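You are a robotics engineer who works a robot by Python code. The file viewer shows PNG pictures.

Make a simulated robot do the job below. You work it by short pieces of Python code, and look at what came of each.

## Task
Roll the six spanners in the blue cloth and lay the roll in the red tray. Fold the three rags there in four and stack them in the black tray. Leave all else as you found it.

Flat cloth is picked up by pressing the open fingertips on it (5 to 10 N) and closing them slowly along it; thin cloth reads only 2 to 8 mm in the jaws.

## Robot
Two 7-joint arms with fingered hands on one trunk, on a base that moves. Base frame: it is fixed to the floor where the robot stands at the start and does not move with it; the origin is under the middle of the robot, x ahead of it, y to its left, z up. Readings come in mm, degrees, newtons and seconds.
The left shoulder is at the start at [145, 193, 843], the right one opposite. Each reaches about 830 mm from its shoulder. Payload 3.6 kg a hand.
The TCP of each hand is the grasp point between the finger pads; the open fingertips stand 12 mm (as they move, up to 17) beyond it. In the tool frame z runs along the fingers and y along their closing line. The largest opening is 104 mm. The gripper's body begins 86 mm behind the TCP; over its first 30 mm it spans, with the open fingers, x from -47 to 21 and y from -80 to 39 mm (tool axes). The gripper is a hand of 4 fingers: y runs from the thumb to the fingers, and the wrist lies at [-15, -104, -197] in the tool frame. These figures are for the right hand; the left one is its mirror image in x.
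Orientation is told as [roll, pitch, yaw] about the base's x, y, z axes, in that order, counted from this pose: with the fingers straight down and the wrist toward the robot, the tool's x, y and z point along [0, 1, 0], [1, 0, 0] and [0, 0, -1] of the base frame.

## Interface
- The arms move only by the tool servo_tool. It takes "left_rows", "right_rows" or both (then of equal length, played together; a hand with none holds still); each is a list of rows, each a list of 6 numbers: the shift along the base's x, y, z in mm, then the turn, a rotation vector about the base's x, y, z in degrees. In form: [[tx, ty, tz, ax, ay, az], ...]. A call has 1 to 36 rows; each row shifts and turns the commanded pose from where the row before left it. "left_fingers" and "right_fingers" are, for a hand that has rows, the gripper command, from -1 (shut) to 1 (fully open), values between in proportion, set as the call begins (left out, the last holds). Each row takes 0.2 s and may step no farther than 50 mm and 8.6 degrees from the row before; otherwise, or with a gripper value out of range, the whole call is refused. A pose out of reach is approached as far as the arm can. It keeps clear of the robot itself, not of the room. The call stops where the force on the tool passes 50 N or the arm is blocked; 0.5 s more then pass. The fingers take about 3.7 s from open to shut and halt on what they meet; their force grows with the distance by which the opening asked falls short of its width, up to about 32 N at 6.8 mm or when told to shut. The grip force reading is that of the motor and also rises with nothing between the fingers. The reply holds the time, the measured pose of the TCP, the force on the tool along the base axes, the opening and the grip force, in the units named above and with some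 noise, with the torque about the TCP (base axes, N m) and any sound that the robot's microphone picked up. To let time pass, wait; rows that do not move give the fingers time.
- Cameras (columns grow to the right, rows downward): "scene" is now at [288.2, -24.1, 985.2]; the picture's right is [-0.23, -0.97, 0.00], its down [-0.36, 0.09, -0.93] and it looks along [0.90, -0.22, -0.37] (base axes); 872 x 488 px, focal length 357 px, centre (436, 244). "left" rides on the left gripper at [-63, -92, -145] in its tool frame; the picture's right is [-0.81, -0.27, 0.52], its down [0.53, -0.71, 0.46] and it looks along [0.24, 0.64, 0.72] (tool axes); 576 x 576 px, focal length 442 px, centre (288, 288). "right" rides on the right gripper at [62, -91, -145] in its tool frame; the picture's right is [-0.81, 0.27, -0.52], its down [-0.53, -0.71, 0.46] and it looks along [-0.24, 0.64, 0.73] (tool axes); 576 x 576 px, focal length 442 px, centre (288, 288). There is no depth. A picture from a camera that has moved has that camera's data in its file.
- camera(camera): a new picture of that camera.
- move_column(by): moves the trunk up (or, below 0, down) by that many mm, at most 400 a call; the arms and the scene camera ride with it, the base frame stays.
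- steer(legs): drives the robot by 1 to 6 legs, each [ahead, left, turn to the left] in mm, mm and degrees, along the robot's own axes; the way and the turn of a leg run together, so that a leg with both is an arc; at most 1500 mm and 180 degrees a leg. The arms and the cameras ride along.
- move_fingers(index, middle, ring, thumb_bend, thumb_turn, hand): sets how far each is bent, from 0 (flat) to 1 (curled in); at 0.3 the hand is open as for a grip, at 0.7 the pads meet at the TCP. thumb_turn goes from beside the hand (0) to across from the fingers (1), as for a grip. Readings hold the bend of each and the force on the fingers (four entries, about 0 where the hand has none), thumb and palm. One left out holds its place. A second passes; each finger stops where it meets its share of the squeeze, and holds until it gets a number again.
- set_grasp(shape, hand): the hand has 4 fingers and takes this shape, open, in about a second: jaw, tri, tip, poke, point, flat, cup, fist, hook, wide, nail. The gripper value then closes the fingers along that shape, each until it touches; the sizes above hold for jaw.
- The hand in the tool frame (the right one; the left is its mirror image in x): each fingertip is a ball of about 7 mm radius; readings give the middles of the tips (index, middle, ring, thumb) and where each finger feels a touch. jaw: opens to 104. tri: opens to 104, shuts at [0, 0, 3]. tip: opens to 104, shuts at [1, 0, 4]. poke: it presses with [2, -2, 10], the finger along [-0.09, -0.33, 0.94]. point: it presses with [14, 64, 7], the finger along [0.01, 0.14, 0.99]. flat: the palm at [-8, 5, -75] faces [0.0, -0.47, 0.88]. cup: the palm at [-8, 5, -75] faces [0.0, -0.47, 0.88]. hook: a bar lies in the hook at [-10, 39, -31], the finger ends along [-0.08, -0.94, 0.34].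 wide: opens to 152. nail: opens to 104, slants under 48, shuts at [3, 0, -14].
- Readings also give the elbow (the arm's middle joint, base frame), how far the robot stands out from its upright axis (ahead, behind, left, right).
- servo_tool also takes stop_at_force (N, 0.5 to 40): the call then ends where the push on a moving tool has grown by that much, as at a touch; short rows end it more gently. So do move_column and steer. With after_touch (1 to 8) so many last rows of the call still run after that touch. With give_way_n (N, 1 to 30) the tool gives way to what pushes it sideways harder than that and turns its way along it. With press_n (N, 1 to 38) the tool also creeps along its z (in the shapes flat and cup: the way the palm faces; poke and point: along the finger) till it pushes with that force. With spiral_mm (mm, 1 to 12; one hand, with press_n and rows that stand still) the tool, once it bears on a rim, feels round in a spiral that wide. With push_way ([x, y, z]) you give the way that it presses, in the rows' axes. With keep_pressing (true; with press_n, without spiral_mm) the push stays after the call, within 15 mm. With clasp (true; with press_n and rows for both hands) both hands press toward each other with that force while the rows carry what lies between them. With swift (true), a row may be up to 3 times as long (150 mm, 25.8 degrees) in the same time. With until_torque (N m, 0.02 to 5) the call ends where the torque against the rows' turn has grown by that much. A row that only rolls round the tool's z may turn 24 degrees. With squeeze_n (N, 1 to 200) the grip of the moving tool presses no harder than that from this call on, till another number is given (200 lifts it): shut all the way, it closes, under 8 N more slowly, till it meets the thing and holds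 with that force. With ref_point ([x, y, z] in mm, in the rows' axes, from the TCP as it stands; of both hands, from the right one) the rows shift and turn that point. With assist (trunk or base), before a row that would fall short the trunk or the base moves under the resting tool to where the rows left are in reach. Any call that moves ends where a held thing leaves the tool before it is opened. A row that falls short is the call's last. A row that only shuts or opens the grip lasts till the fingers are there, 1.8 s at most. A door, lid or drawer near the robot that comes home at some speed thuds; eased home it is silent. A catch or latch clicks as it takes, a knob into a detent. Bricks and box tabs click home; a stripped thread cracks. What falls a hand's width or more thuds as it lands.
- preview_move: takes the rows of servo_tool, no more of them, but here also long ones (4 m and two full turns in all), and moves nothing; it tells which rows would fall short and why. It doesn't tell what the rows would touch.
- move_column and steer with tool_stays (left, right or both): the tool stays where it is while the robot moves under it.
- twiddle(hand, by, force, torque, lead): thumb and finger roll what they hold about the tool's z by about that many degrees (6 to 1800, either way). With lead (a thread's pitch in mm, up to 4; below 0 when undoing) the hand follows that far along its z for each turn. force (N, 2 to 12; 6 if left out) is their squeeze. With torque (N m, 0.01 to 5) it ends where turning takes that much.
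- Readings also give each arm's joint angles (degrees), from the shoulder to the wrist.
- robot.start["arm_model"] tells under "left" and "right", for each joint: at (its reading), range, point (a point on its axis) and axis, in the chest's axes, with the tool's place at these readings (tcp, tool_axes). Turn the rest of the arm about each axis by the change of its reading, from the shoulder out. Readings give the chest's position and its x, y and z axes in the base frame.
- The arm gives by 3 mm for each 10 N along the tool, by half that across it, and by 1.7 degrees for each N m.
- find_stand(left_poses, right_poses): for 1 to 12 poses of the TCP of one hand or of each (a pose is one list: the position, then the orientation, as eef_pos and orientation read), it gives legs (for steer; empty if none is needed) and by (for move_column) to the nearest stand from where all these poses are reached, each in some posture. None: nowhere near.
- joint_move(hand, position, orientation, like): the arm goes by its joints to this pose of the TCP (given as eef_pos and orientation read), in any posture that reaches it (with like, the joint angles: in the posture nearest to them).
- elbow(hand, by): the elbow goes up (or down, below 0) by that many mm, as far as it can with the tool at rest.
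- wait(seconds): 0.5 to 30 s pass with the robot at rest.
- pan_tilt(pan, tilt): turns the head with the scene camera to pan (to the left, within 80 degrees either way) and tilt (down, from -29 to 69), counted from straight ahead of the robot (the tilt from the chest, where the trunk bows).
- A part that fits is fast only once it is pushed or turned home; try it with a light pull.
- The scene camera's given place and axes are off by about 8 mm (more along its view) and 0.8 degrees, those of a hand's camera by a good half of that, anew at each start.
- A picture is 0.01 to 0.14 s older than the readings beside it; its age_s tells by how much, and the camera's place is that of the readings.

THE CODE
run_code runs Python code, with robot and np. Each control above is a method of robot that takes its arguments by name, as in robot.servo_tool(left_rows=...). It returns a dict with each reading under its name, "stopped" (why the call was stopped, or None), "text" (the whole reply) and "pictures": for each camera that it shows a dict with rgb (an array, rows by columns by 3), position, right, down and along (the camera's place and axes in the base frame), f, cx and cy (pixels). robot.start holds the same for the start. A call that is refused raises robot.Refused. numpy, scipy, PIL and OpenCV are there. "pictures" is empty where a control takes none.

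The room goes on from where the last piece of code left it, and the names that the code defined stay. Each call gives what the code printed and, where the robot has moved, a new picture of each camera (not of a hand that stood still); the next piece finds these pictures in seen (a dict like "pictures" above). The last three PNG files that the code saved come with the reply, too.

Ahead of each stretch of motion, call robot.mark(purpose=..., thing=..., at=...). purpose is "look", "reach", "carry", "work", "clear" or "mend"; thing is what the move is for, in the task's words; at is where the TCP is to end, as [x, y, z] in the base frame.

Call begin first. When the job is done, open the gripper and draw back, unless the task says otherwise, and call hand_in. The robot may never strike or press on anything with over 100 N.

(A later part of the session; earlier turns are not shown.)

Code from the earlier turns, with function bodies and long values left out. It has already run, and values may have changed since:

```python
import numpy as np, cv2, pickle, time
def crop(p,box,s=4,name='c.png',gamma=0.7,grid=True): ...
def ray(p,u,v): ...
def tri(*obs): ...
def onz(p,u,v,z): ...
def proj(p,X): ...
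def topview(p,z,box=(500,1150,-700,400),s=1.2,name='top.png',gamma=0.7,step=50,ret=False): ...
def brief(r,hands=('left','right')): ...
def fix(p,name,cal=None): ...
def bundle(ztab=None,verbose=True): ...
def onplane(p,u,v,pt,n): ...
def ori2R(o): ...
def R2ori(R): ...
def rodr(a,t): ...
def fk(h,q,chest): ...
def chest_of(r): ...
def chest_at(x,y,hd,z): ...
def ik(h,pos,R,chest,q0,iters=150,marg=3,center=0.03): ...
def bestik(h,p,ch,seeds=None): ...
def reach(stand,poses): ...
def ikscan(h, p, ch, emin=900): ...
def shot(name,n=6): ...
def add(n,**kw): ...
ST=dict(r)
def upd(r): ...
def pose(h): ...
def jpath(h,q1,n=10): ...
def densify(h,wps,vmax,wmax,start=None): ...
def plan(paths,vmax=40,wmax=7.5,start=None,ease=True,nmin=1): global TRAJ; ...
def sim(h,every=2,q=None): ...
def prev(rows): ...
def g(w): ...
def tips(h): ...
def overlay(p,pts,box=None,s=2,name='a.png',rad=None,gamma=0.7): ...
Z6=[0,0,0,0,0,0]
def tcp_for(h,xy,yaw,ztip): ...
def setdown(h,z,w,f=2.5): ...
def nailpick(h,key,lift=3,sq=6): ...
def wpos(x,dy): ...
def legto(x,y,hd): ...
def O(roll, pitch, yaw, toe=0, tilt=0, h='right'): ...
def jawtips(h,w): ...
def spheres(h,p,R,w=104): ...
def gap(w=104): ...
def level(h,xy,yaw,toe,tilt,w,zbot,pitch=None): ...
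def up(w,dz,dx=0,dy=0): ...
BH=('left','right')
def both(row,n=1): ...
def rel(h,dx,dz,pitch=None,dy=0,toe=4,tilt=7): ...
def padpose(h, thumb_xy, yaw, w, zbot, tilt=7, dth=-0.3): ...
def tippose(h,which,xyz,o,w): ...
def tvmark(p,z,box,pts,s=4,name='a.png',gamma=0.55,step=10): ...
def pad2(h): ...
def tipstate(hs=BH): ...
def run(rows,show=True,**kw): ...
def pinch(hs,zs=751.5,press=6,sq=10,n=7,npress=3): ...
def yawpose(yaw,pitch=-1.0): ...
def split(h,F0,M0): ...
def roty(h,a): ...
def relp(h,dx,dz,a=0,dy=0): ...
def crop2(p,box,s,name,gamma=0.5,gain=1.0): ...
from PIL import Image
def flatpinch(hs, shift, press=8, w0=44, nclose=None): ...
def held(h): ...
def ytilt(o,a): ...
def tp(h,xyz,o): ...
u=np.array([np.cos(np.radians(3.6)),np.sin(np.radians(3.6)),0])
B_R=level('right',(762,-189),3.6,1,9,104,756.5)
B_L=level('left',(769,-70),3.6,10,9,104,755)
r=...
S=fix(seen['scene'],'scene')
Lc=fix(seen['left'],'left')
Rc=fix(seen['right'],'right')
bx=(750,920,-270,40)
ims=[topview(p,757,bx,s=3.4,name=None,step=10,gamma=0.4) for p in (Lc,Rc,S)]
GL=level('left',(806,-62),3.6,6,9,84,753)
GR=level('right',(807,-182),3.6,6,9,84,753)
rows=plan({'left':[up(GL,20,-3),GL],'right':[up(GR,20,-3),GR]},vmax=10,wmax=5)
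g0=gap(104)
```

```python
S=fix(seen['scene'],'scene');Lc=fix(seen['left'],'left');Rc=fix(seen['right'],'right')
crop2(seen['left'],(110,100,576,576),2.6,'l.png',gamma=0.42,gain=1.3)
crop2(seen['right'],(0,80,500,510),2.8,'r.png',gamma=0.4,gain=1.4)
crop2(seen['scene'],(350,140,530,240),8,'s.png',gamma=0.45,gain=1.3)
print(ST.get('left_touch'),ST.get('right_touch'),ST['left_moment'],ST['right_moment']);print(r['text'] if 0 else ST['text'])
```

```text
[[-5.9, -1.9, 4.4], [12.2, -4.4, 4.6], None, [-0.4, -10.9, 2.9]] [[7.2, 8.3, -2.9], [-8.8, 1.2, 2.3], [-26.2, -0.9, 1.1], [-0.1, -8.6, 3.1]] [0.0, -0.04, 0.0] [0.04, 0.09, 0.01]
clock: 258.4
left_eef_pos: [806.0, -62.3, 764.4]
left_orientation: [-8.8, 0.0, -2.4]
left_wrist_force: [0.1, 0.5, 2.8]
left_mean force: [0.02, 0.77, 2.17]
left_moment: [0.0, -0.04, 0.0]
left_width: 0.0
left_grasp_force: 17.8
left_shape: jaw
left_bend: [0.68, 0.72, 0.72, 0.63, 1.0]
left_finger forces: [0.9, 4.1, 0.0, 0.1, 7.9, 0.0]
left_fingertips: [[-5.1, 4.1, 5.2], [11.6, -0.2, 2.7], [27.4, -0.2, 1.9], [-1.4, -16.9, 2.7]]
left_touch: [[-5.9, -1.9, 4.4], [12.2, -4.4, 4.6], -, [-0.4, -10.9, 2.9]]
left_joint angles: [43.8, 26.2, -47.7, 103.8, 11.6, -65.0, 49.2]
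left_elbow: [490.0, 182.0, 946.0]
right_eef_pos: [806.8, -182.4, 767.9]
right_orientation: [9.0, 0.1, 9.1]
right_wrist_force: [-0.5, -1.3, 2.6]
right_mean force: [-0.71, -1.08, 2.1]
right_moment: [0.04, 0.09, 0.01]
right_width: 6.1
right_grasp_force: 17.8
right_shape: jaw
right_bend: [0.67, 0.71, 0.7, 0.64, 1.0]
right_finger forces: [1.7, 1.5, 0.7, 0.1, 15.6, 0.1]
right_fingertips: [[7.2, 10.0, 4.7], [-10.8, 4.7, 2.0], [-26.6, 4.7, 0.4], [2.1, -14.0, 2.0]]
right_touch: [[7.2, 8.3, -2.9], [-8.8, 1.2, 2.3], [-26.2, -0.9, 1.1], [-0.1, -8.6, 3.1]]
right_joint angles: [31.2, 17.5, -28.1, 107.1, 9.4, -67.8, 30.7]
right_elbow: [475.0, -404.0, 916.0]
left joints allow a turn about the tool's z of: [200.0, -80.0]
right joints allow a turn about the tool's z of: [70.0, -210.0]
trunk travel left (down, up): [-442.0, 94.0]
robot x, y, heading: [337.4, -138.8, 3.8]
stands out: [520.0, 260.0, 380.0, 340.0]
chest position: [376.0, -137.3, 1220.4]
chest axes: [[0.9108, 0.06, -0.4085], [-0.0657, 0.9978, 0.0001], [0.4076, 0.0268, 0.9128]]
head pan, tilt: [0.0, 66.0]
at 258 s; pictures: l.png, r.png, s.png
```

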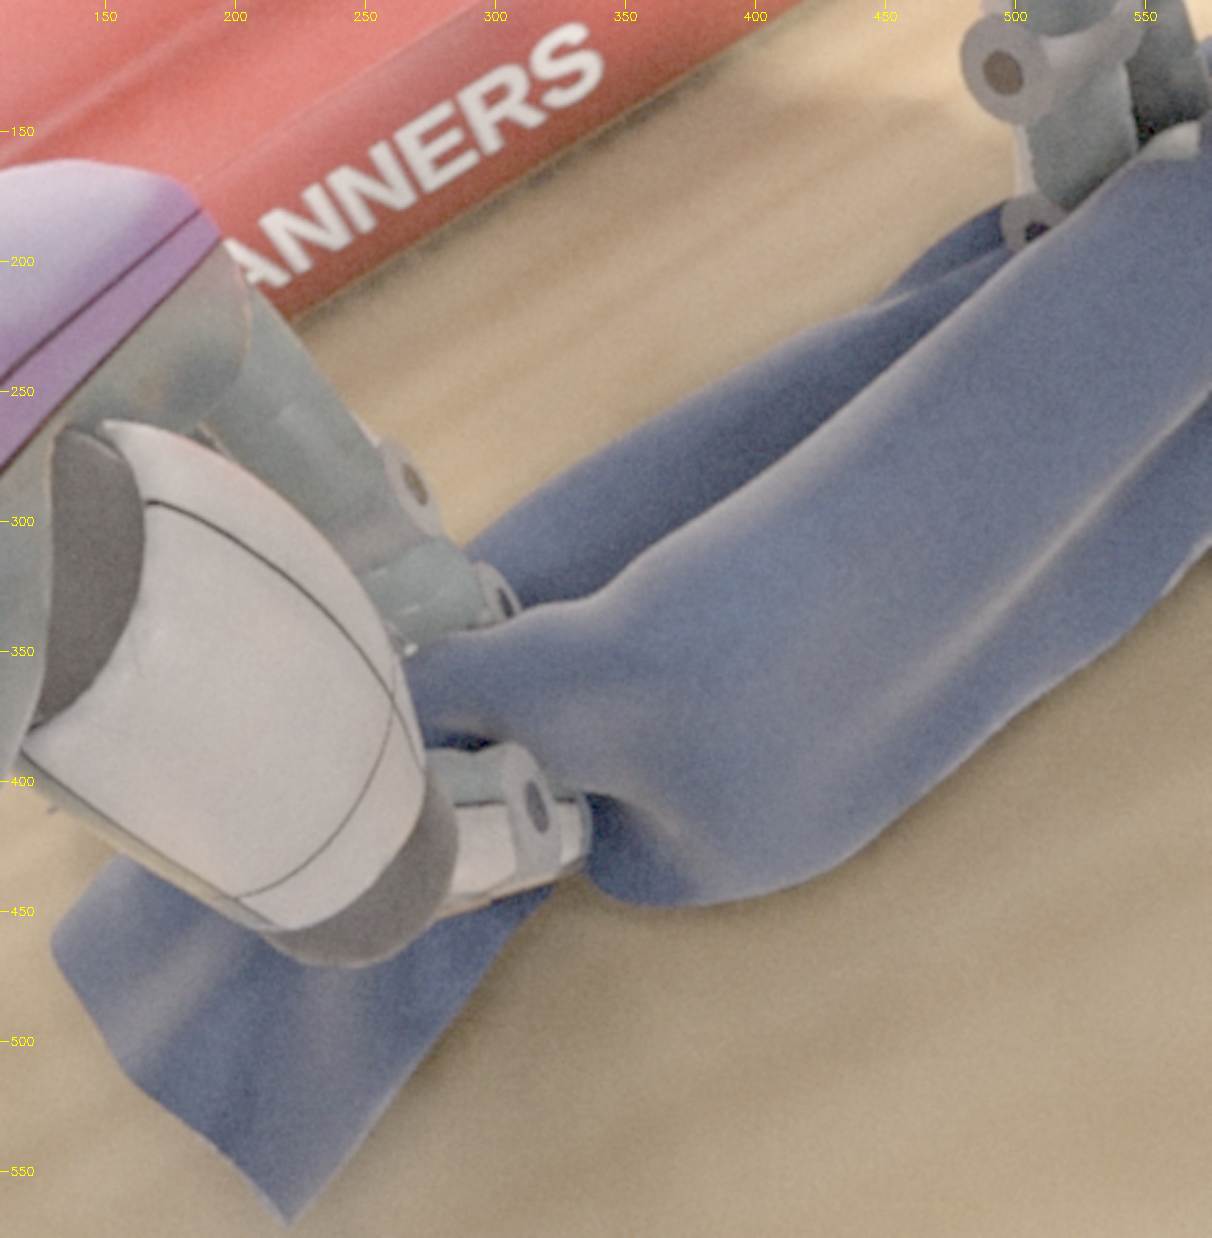

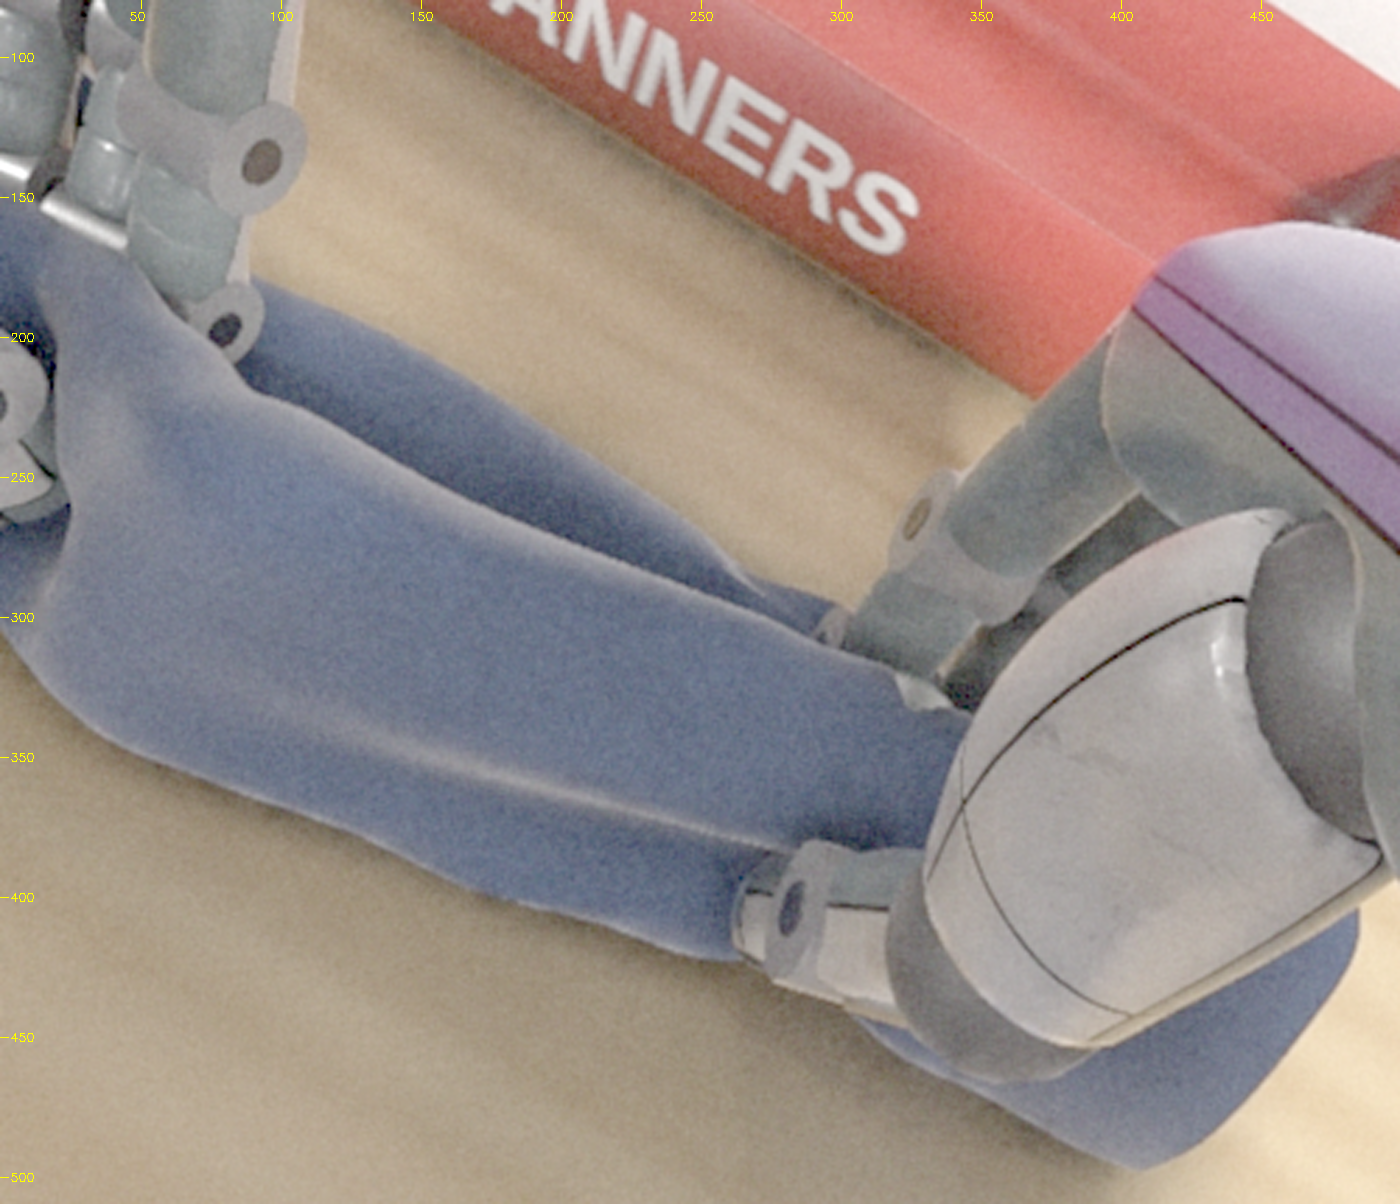

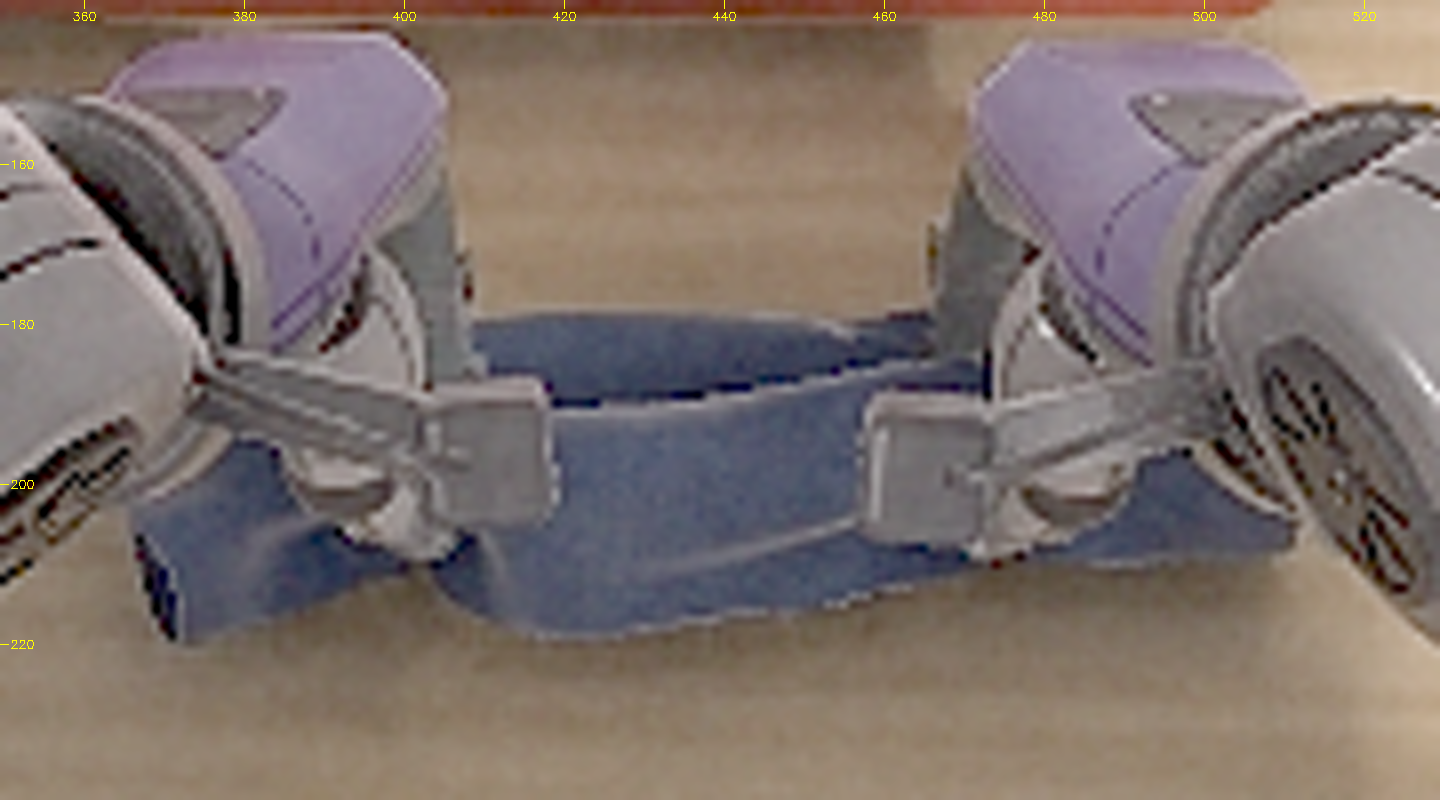

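```python
print('right poke',tri((Rc,327,325),(Lc,560,155)))
print('left poke',tri((Rc,44,166),(Lc,267,349)))
# tray
for uv in [(320,124),(514,124),(327,67),(511,67)]: print(uv,onz(S,*uv,795).round(0))
for uv in [(336,119),(500,119),(336,86),(497,86)]: print(uv,onz(S,*uv,753).round(0))
topview(S,795,(890,1110,-290,140),s=3,name='a.png',step=10,gamma=0.6)
crop2(seen['right'],(0,110,110,230),10,'r.png',gamma=0.5,gain=1.2)
print([ (j['range']) for j in robot.start['arm_model']['left']['joints']] if 'joints' in robot.start['arm_model']['left'] else robot.start['arm_model']['left'])
```

```text
right poke (array([ 817.5, -180.4,  790.6]), [0.1, 0.1])
left poke (array([811.9, -59.2, 781.7]), [0.2, 0.2])
(320, 124) [925.  93. 795.]
(514, 124) [ 942. -247.  795.]
(327, 67) [1065.  106.  795.]
(511, 67) [1082. -246.  795.]
(336, 119) [976.  84. 753.]
(500, 119) [ 992. -230.  753.]
(336, 86) [1062.   99.  753.]
(497, 86) [1078. -225.  753.]
{'at': [168.67, 49.66, -60.87, 110.24, 96.85, -115.18, 61.42], 'range': [[-66.0, 170.0], [-23.0, 147.0], [-147.0, 147.0], [2.0, 144.0], [-164.0, 164.0], [-115.0, 115.0], [-172.0, 172.0]], 'point': [[20.0, 124.6, 0.0], [20.0, 192.6, 0.0], [31.9, 264.0, 59.4], [49.6, 413.9, 219.8], [15.5, 355.9, 289.2], [-56.8, 200.4, 383.8], [-2.2, 200.3, 376.9]], 'axis': [[0.0, -1.0, 0.0], [-0.9805, 0.0, 0.1965], [-0.1272, -0.7623, -0.6347], [0.9294, -0.3151, 0.1923], [0.3691, 0.7942, -0.4827], [-0.1102, -0.4783, -0.8712], [-0.9922, 0.0013, 0.1248]], 'slides': [False, False, False, False, False, False, False], 'tcp': [157.5, 185.1, 321.3], 'tool_axes': [[0.0013, 1.0, 0.0], [0.6968, -0.0009, 0.7173], [0.7173, -0.001, -0.6968]]}
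at 258 s; pictures: a.png, r.png
```

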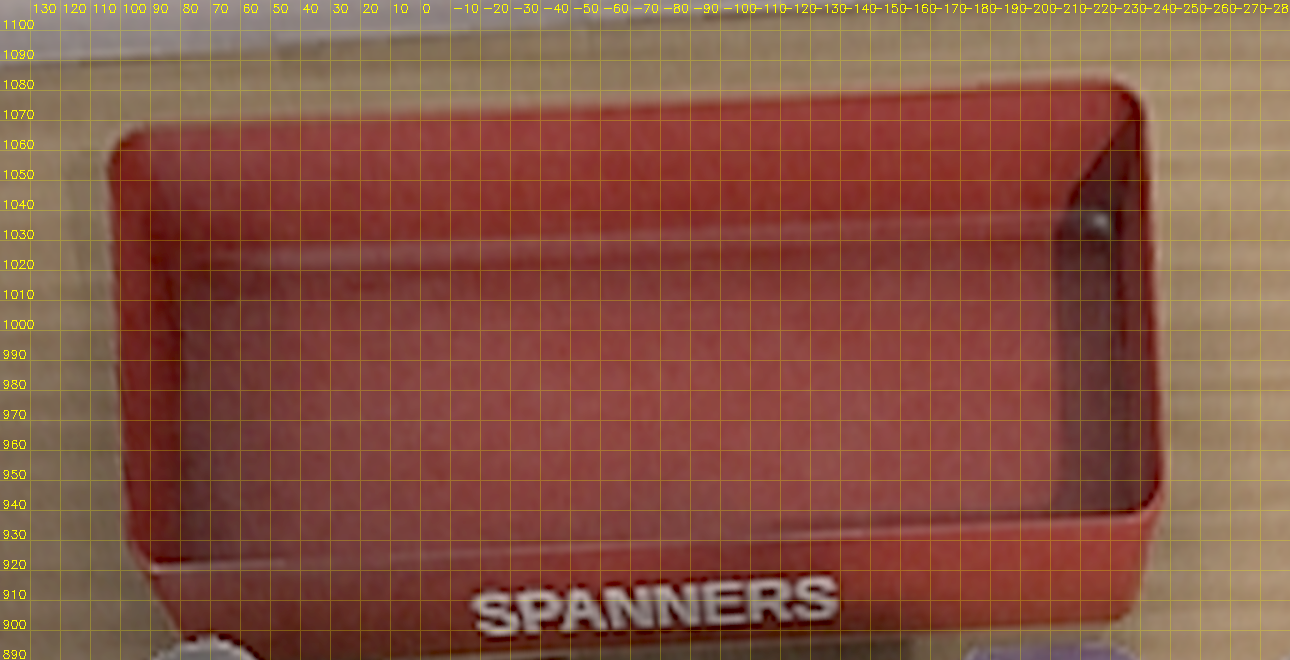

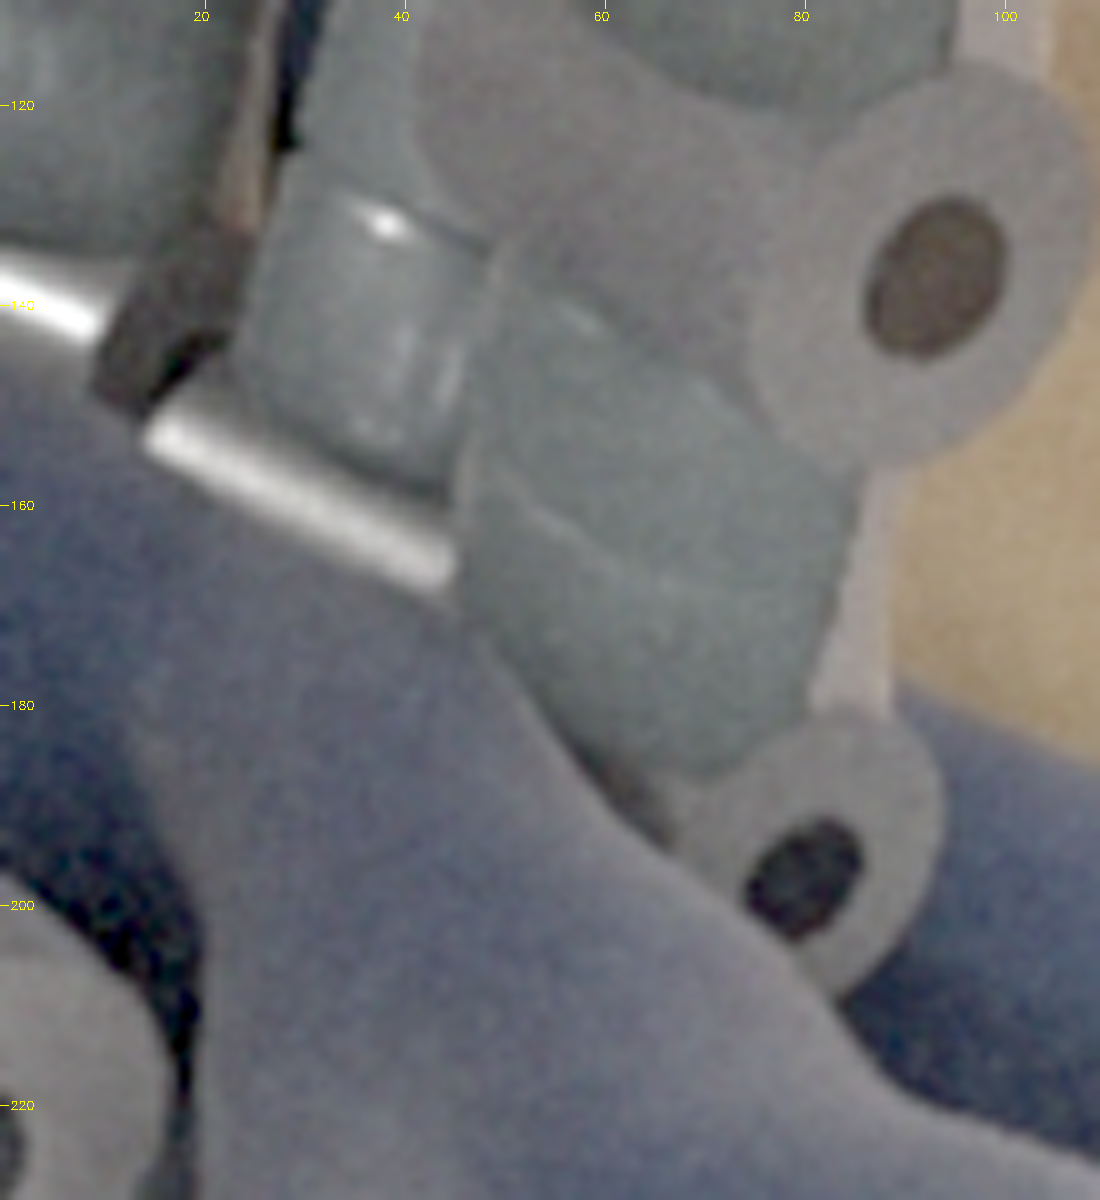

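```python
def relb(dx,dy,dz,a=0): return {h:relp(h,dx,dz,a,dy) for h in BH}
def pathb(lst): 
    W=[relb(*w) for w in lst];return {h:[w[h] for w in W] for h in BH}
rows=plan(pathb([(2,0,22),(20,10,80),(70,28,125)]),vmax=22)
sim('left',4);sim('right',4)
robot.mark(purpose='carry',thing='the roll of spanners',at=[877,-150,893])
r=run(rows,squeeze_n=11);tipstate()
```

```text
4 tcp [823. -53. 839.] e0 [ 51.  28. -45. 111.  19. -76.  48.] wr [ 721.   -3. 1032.] el [519. 194. 967.]
8 tcp [876. -30. 889.] e0 [ 62.  29. -44. 104.  29. -77.  44.] wr [ 773.   19. 1082.] el [ 562.  200. 1000.]
4 tcp [ 824. -173.  843.] e0 [ 40.  18. -29. 113.  13. -81.  33.] wr [ 729. -234. 1035.] el [ 518. -402.  929.]
8 tcp [ 877. -150.  893.] e0 [ 54.  15. -32. 105.  18. -85.  35.] wr [ 781. -212. 1086.] el [ 584. -382.  960.]
stopped: None clock 260.8
  left pos [876.0, -30.2, 888.9] ori [-8.9, 0.1, -2.5] F [-0.1, 0.6, -1.4] w 0.0 gf 11.3 ff [0.2, 2.4, 0.0, 0.1, 5.4, 0.0] q [59.8, 26.7, -40.6, 104.3, 27.6, -78.6, 41.7]
  right pos [876.6, -149.6, 892.3] ori [8.9, 0.2, 9.1] F [-0.6, -0.6, -2.4] w 0.0 gf 11.2 ff [1.3, 1.5, 0.1, 0.0, 0.4, 0.0] q [52.3, 12.1, -28.8, 105.0, 15.3, -86.6, 31.5]
   left w 0.0 gf 11.3 d 23.3 [-5.1  3.4  4.2] [  0.3 -19.3   3.7] z [885.5 885.2] F [-0.1, 0.6, -1.4]
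   right w 0.0 gf 11.2 d 23.6 [5.2 7.9 5. ] [ -0.1 -15.1   4.8] z [888.1 887.6] F [-0.6, -0.6, -2.4]
at 261 s; pictures: scene, right, left
```

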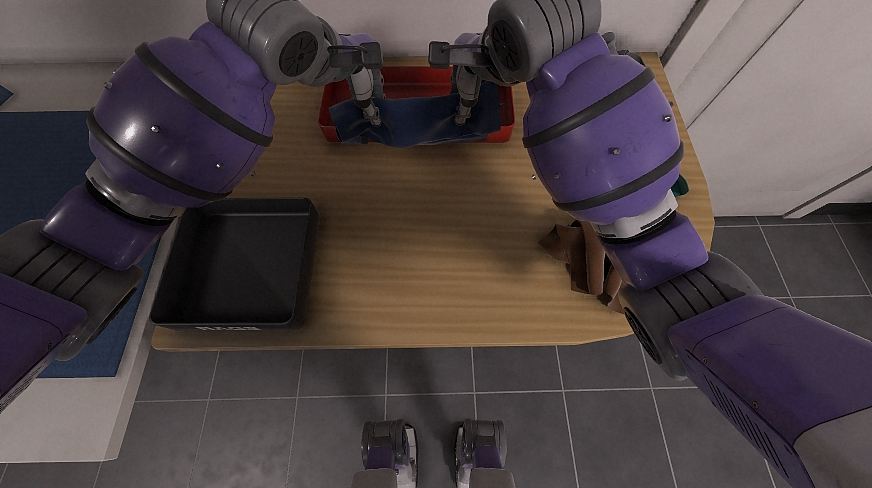

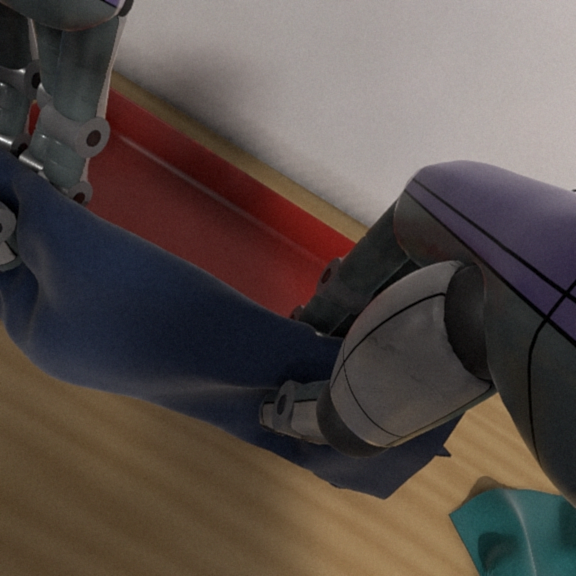

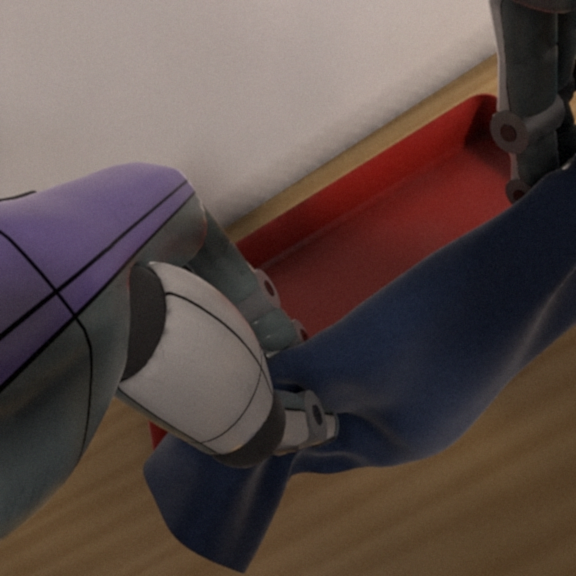

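```python
S=fix(seen['scene'],'scene');Lc=fix(seen['left'],'left');Rc=fix(seen['right'],'right')
crop2(seen['left'],(110,130,576,576),2.6,'l.png',gamma=0.42,gain=1.3)
crop2(seen['right'],(0,100,500,510),2.8,'r.png',gamma=0.4,gain=1.4)
crop2(seen['scene'],(315,70,520,160),8,'s.png',gamma=0.45,gain=1.3)
print(ST.get('left_touch'),ST.get('right_touch'),ST['left_moment'],ST['right_moment'])
```

```text
[None, [11.9, -4.7, 6.8], None, [-0.2, -12.6, 2.9]] [[5.6, 4.4, -2.2], [-4.8, 2.5, 3.8], None, [-0.3, -8.0, 4.3]] [0.03, -0.1, 0.04] [-0.02, 0.0, -0.01]
at 261 s; pictures: l.png, r.png, s.png
```

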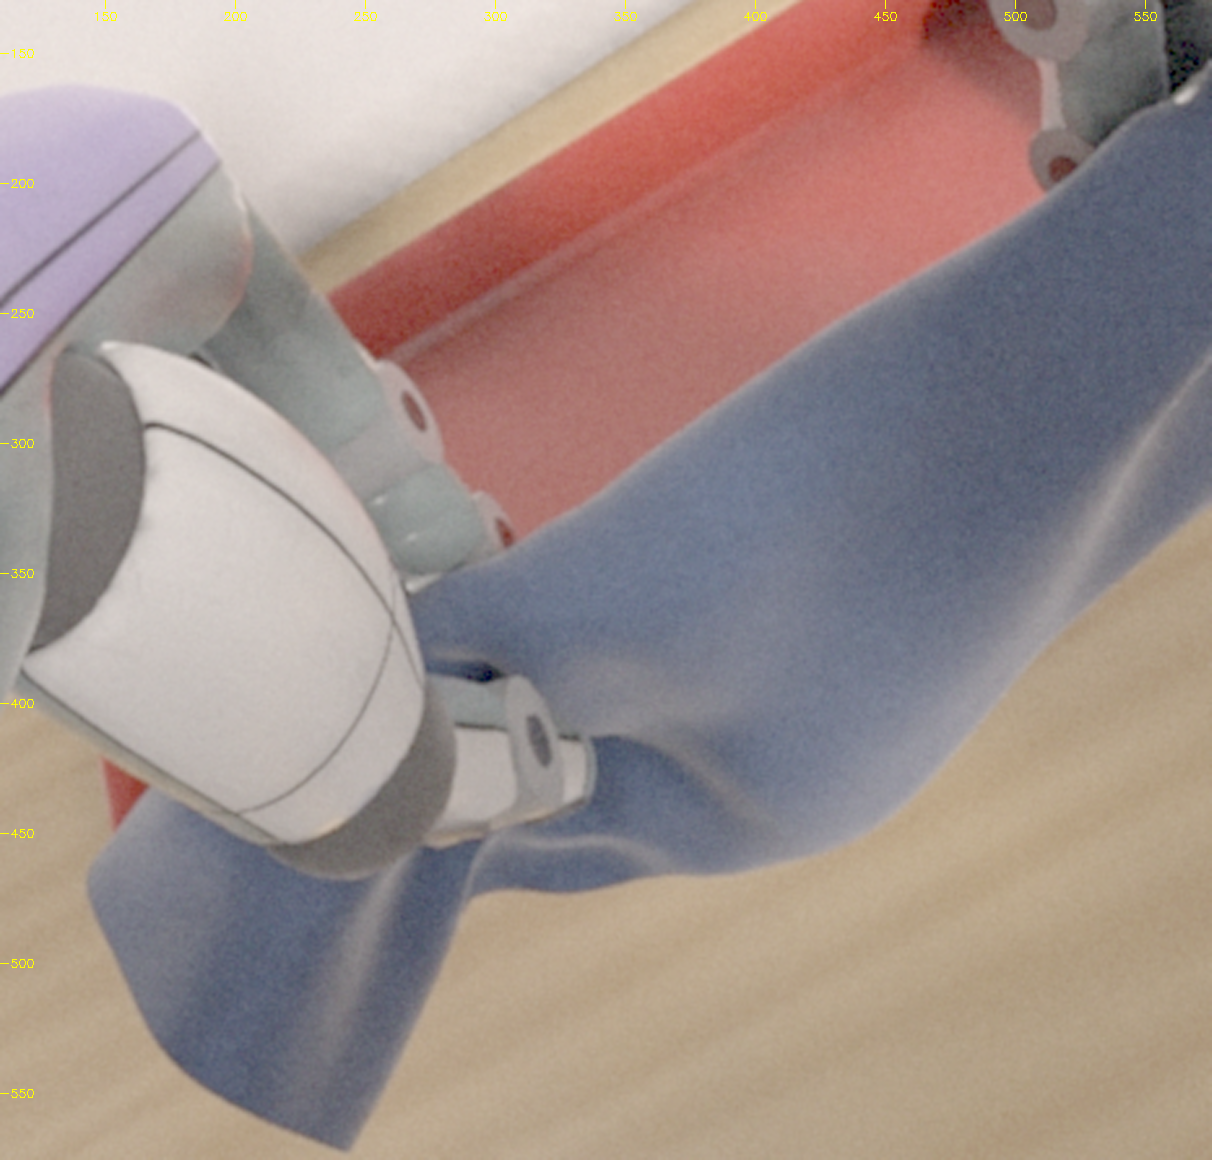

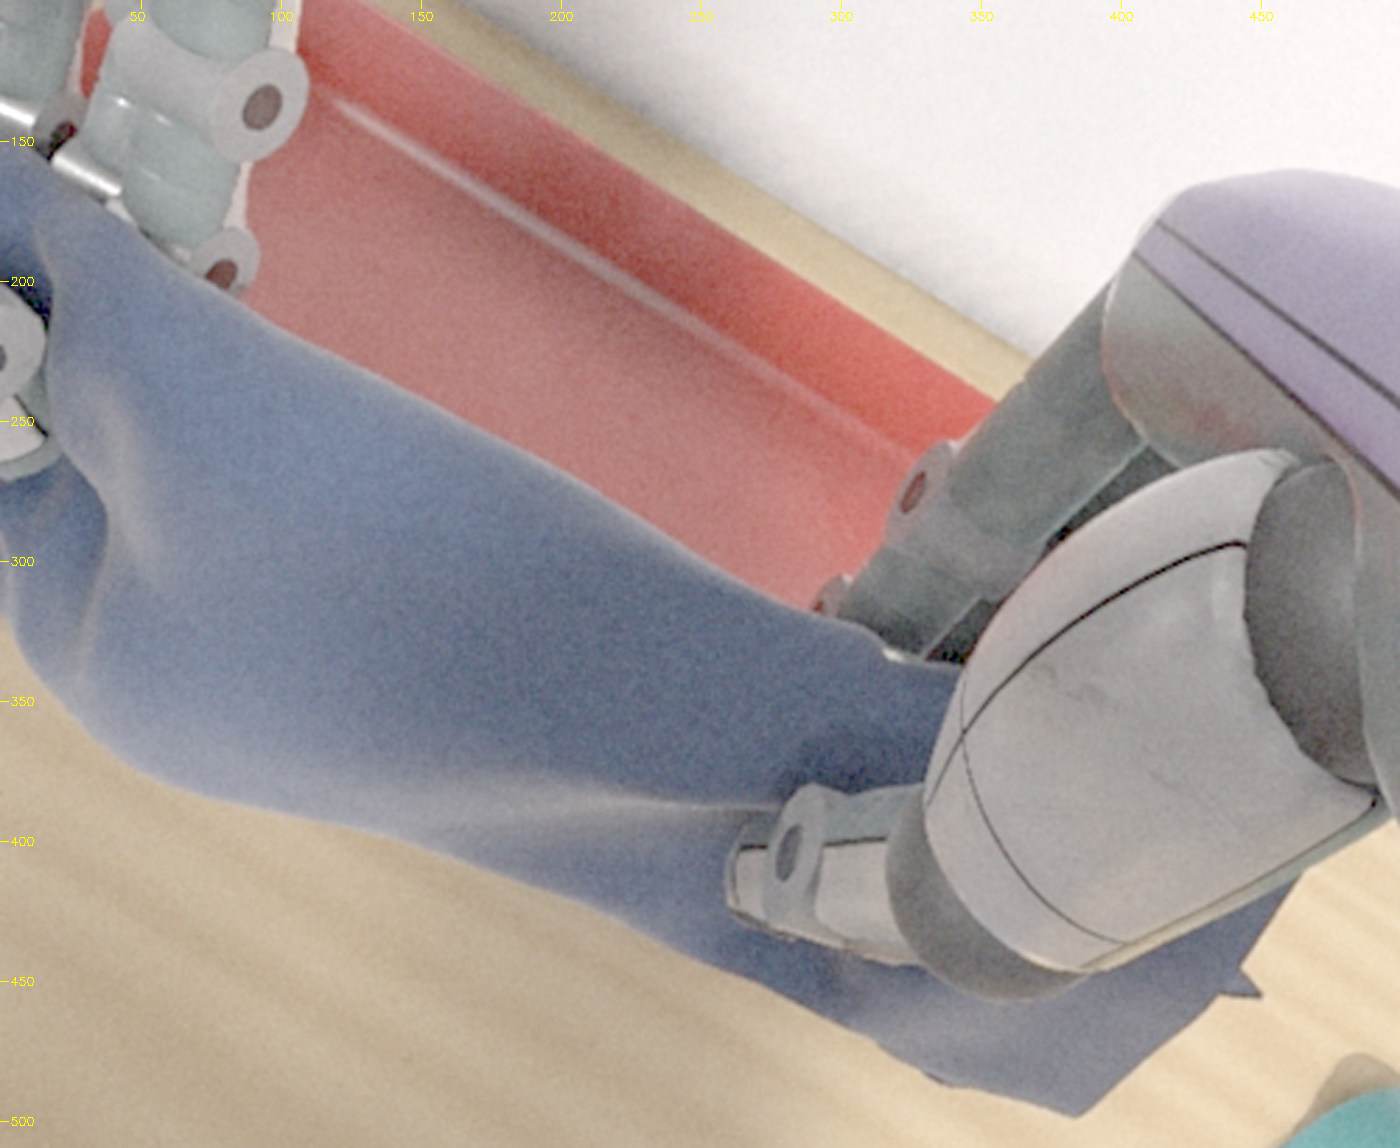

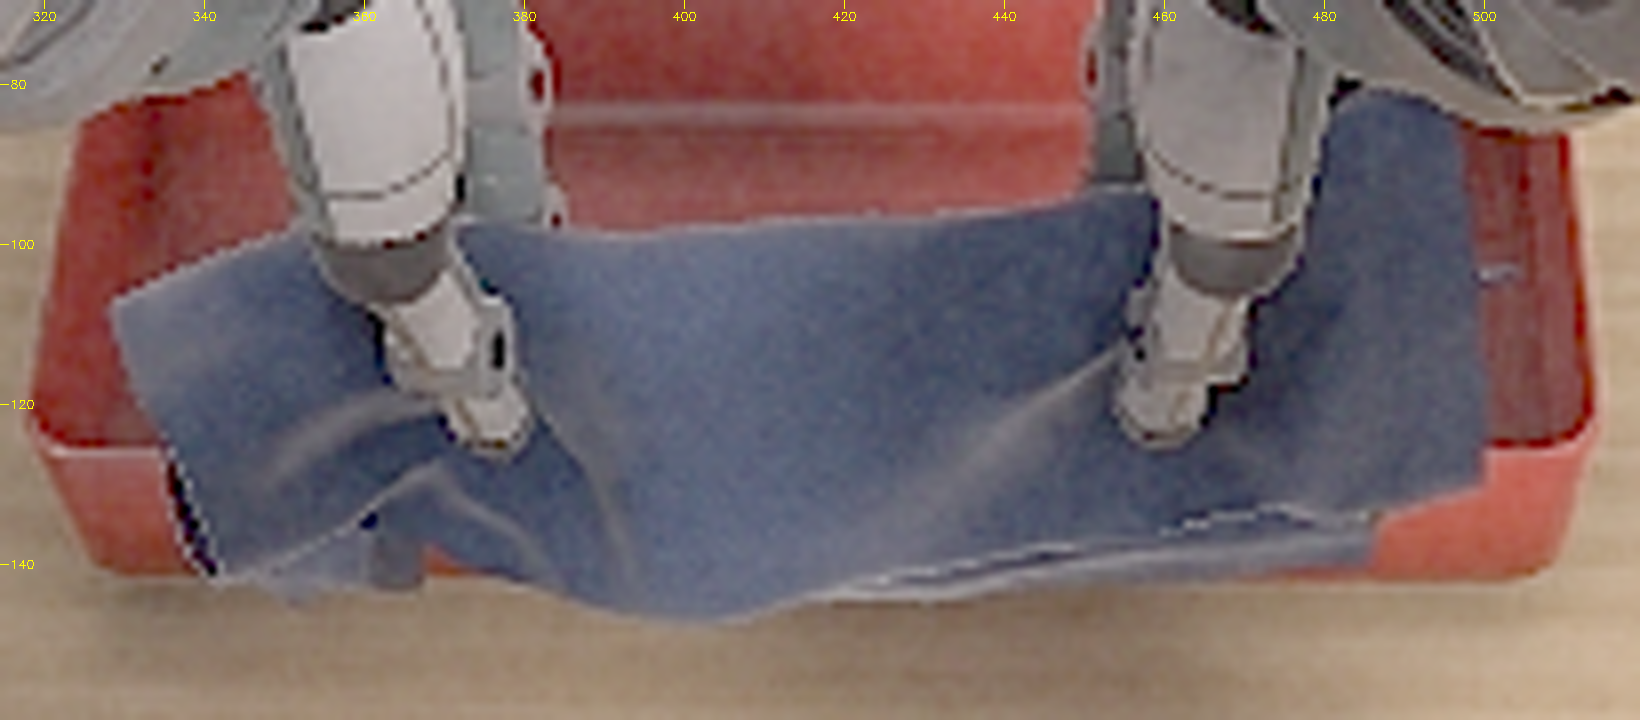

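```python
print('corner',tri((Rc,450,453),(S,505,103)))
print('tail right end',tri((Rc,335,486),(S,486,139)))
print('roll right end low',tri((Rc,384,498),(S,500,130)))
print('sag',tri((Rc,50,372),(S,400,147),(Lc,440,447)))
print('left end',tri((Lc,244,572),(S,341,141)))
for uv in [(450,141),(351,145),(366,142)]: print(uv,[onz(S,*uv,z).round(0) for z in (820,835,850)])
W=pathb([(55,2,-22),(92,3,-62),(120,3,-96),(140,3,-118)])
rows=plan(W,vmax=20);sim('left',3);sim('right',3)
```

```text
corner (array([ 875.4, -211.8,  906.7]), [0.2, 0.2])
tail right end (array([ 864. , -194.6,  847.2]), [2.6, 2.6])
roll right end low (array([ 864.9, -211.7,  865.5]), [0.9, 0.9])
sag (array([839.7, -64.6, 847.4]), [1.2, 1.9, 1.5])
left end (array([826. ,  18.3, 871.7]), [0.8, 0.8])
(450, 141) [array([ 878., -138.,  820.]), array([ 865., -138.,  835.]), array([ 853., -138.,  850.])]
(351, 145) [array([862.,  22., 820.]), array([850.,  17., 835.]), array([837.,  11., 850.])]
(366, 142) [array([869.,  -2., 820.]), array([856.,  -6., 835.]), array([844., -11., 850.])]
3 tcp [925. -25. 870.] e0 [ 65.  24. -43.  90.  30. -71.  37.] wr [ 823.   25. 1063.] el [ 584.  176. 1004.]
6 tcp [968. -21. 826.] e0 [ 69.  18. -45.  71.  31. -59.  31.] wr [ 866.   28. 1019.] el [ 604.  150. 1011.]
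9 tcp [1009.  -19.  779.] e0 [ 75.  10. -47.  44.  36. -45.  21.] wr [907.  31. 971.] el [ 633.  104. 1031.]
10 tcp [1016.  -18.  771.] e0 [ 77.   7. -47.  37.  38. -42.  18.] wr [914.  31. 964.] el [ 641.   91. 1039.]
3 tcp [ 926. -145.  874.] e0 [ 59.  12. -31.  91.  18. -78.  31.] wr [ 831. -206. 1067.] el [ 606. -363.  972.]
6 tcp [ 969. -141.  830.] e0 [ 64.   9. -34.  72.  20. -65.  28.] wr [ 874. -202. 1023.] el [ 626. -348.  988.]
9 tcp [1009. -138.  782.] e0 [ 71.   4. -37.  47.  24. -49.  22.] wr [ 914. -199.  975.] el [ 652. -315. 1017.]
10 tcp [1017. -138.  774.] e0 [ 74.   2. -37.  40.  25. -46.  21.] wr [ 921. -199.  967.] el [ 659. -306. 1027.]
at 261 s; pictures: none, as the robot has not moved
```

```python
W=pathb([(55,6,-12),(92,11,-42),(110,12,-74),(128,12,-99),(146,12,-112)])
rows=plan(W,vmax=19)
t=robot.preview_move(**rows)['text'];print(t)
if 'every row' in t:
    robot.mark(purpose='carry',thing='the roll of spanners into the red tray',at=[1022,-128,780])
    r=run(rows);tipstate()
    mid=dict(l=robot.camera(camera='left')['pictures']['left'],s=robot.camera(camera='scene')['pictures']['scene'])
    robot.mark(purpose='clear',thing='the roll of spanners in the red tray',at=[1000,-135,870])
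    r=run({'left_rows':[[-0.4,0,-0.3,0,0,0]]*12,'right_rows':[[-0.4,0,-0.3,0,0,0]]*12},left_fingers=g(76),right_fingers=g(76));tipstate()
    W=pathb([(-2,0,35),(-12,0,75),(-45,0,100)])
    run(plan(W,vmax=24))
```

```text
every row is in reach
left fingertips at the last pose, as now bent (base frame): [[1025.0, -14.0, 773.0], [1022.0, 2.0, 772.0], [1023.0, 18.0, 771.0], [1003.0, -9.0, 773.0]]
right fingertips at the last pose, as now bent (base frame): [[1029.0, -120.0, 776.0], [1026.0, -139.0, 776.0], [1028.0, -155.0, 775.0], [1009.0, -130.0, 776.0]]
stopped: None clock 266.6
  left pos [1022.1, -9.0, 776.4] ori [-8.9, 0.1, -2.4] F [-0.3, 0.1, -0.5] w 0.0 gf 11.5 ff [0.3, 1.2, 0.0, 0.0, 5.9, 0.0] q [77.4, 5.9, -40.9, 34.2, 36.6, -42.1, 12.9]
  right pos [1023.1, -128.0, 779.7] ori [9.3, -0.2, 9.5] F [-0.5, -0.3, -1.4] w 0.0 gf 10.8 ff [1.6, 1.5, 0.0, 0.1, 8.1, 0.0] q [75.5, -0.2, -35.2, 35.7, 24.9, -44.2, 18.5]
   left w 0.0 gf 11.5 d 23.3 [-5.1  3.4  4.2] [  0.3 -19.3   3.7] z [773.  772.7] F [-0.3, 0.1, -0.5]
   right w 0.0 gf 10.8 d 23.5 [5.2 7.9 5. ] [  1.2 -15.2   3.8] z [775.6 776.1] F [-0.5, -0.3, -1.4]
stopped: None clock 270.6
  left pos [1016.9, -9.2, 772.3] ori [-8.9, 0.2, -2.4] F [0.1, 0.3, 0.2] w 74.1 gf 0.1 ff [0.0, 0.1, 0.0, 0.0, 0.0, 0.0] q [76.0, 6.7, -41.1, 36.7, 35.8, -42.7, 14.1]
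  right pos [1018.4, -128.2, 776.3] ori [9.3, -0.2, 9.5] F [-0.2, -0.2, -0.4] w 78.1 gf 0.1 ff [0.0, 0.1, 0.0, 0.1, 0.0, 0.1] q [74.0, 0.4, -35.4, 38.1, 24.1, -44.8, 19.4]
   left w 74.1 gf 0.1 d 92.1 [-6.2 45.4  3.9] [  0.1 -46.5   2.5] z [769.2 770. ] F [0.1, 0.3, 0.2]
   right w 78.1 gf 0.1 d 91.6 [ 6.2 45.2  3.7] [ -0.8 -46.1   3.4] z [773.8 772.7] F [-0.2, -0.2, -0.4]
stopped: None clock 272.5
  left pos [972.4, -11.2, 872.9] ori [-8.9, 0.1, -2.4] F [-0.6, 0.4, -0.1] w 74.1 gf 0.0 ff [0.1, 0.0, 0.1, 0.1, 0.1, 0.1] q [71.0, 19.5, -41.3, 75.6, 32.5, -66.4, 30.0]
  right pos [972.5, -131.4, 876.1] ori [9.2, 0.0, 9.4] F [-0.3, -0.1, -0.4] w 78.1 gf 0.1 ff [0.0, 0.0, 0.1, 0.0, 0.0, 0.0] q [67.9, 9.8, -35.5, 76.1, 22.1, -71.0, 30.3]
at 273 s; pictures: scene, right, left
```

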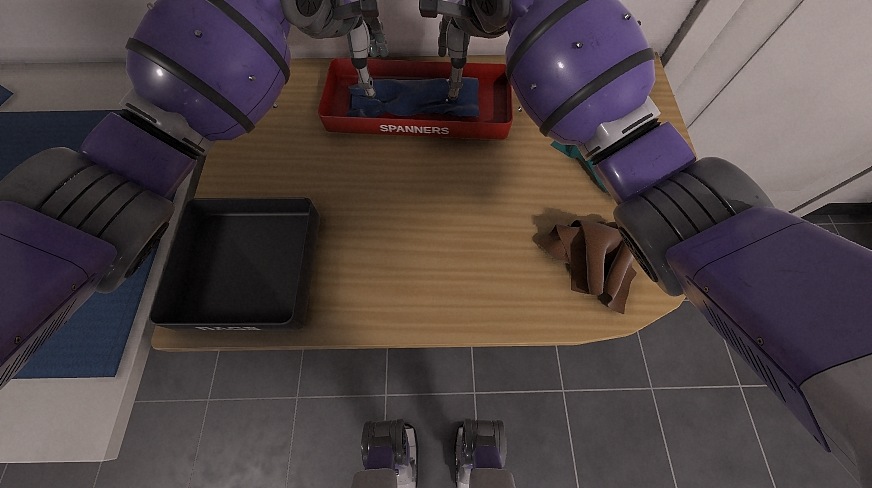

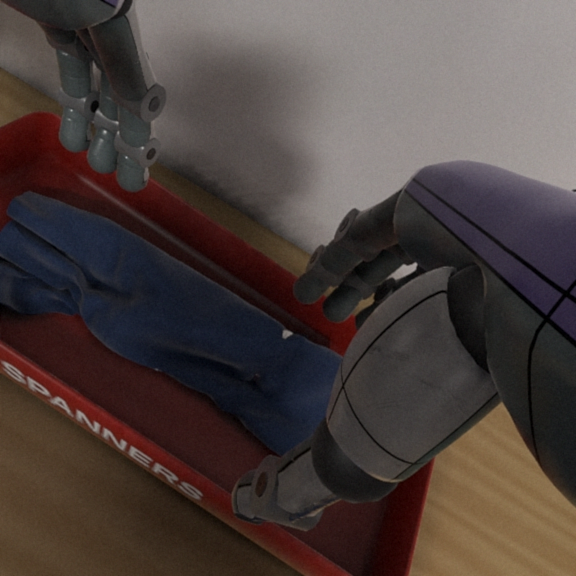

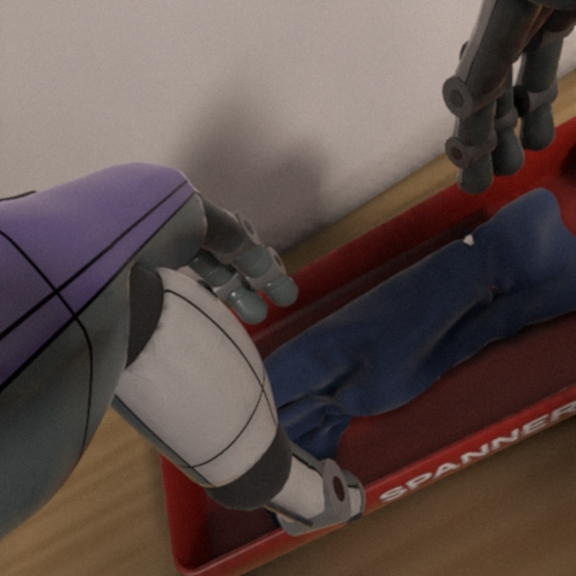

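```python
ps=shot('scene',4); pl=shot('left',4); pr=shot('right',4)
S=fix(ps,'scene');Lc=fix(pl,'left');Rc=fix(pr,'right')
crop2(pl,(240,160,576,480),3.6,'l.png',gamma=0.42,gain=1.3)
crop2(pr,(0,160,380,480),3.6,'r.png',gamma=0.4,gain=1.4)
a=topview(S,795,(900,1120,-290,140),s=3,name=None,step=10,gamma=0.6)
b=topview(S,765,(900,1120,-290,140),s=3,name=None,step=10,gamma=0.45)
Image.fromarray(np.vstack([a,b])).save('a.png')
print(tri((Lc,468,240),(Rc,287,334)))
```

```text
(array([1051.6, -128.1,  785.1]), [0.4, 0.4])
at 273 s; pictures: l.png, r.png, a.png
```

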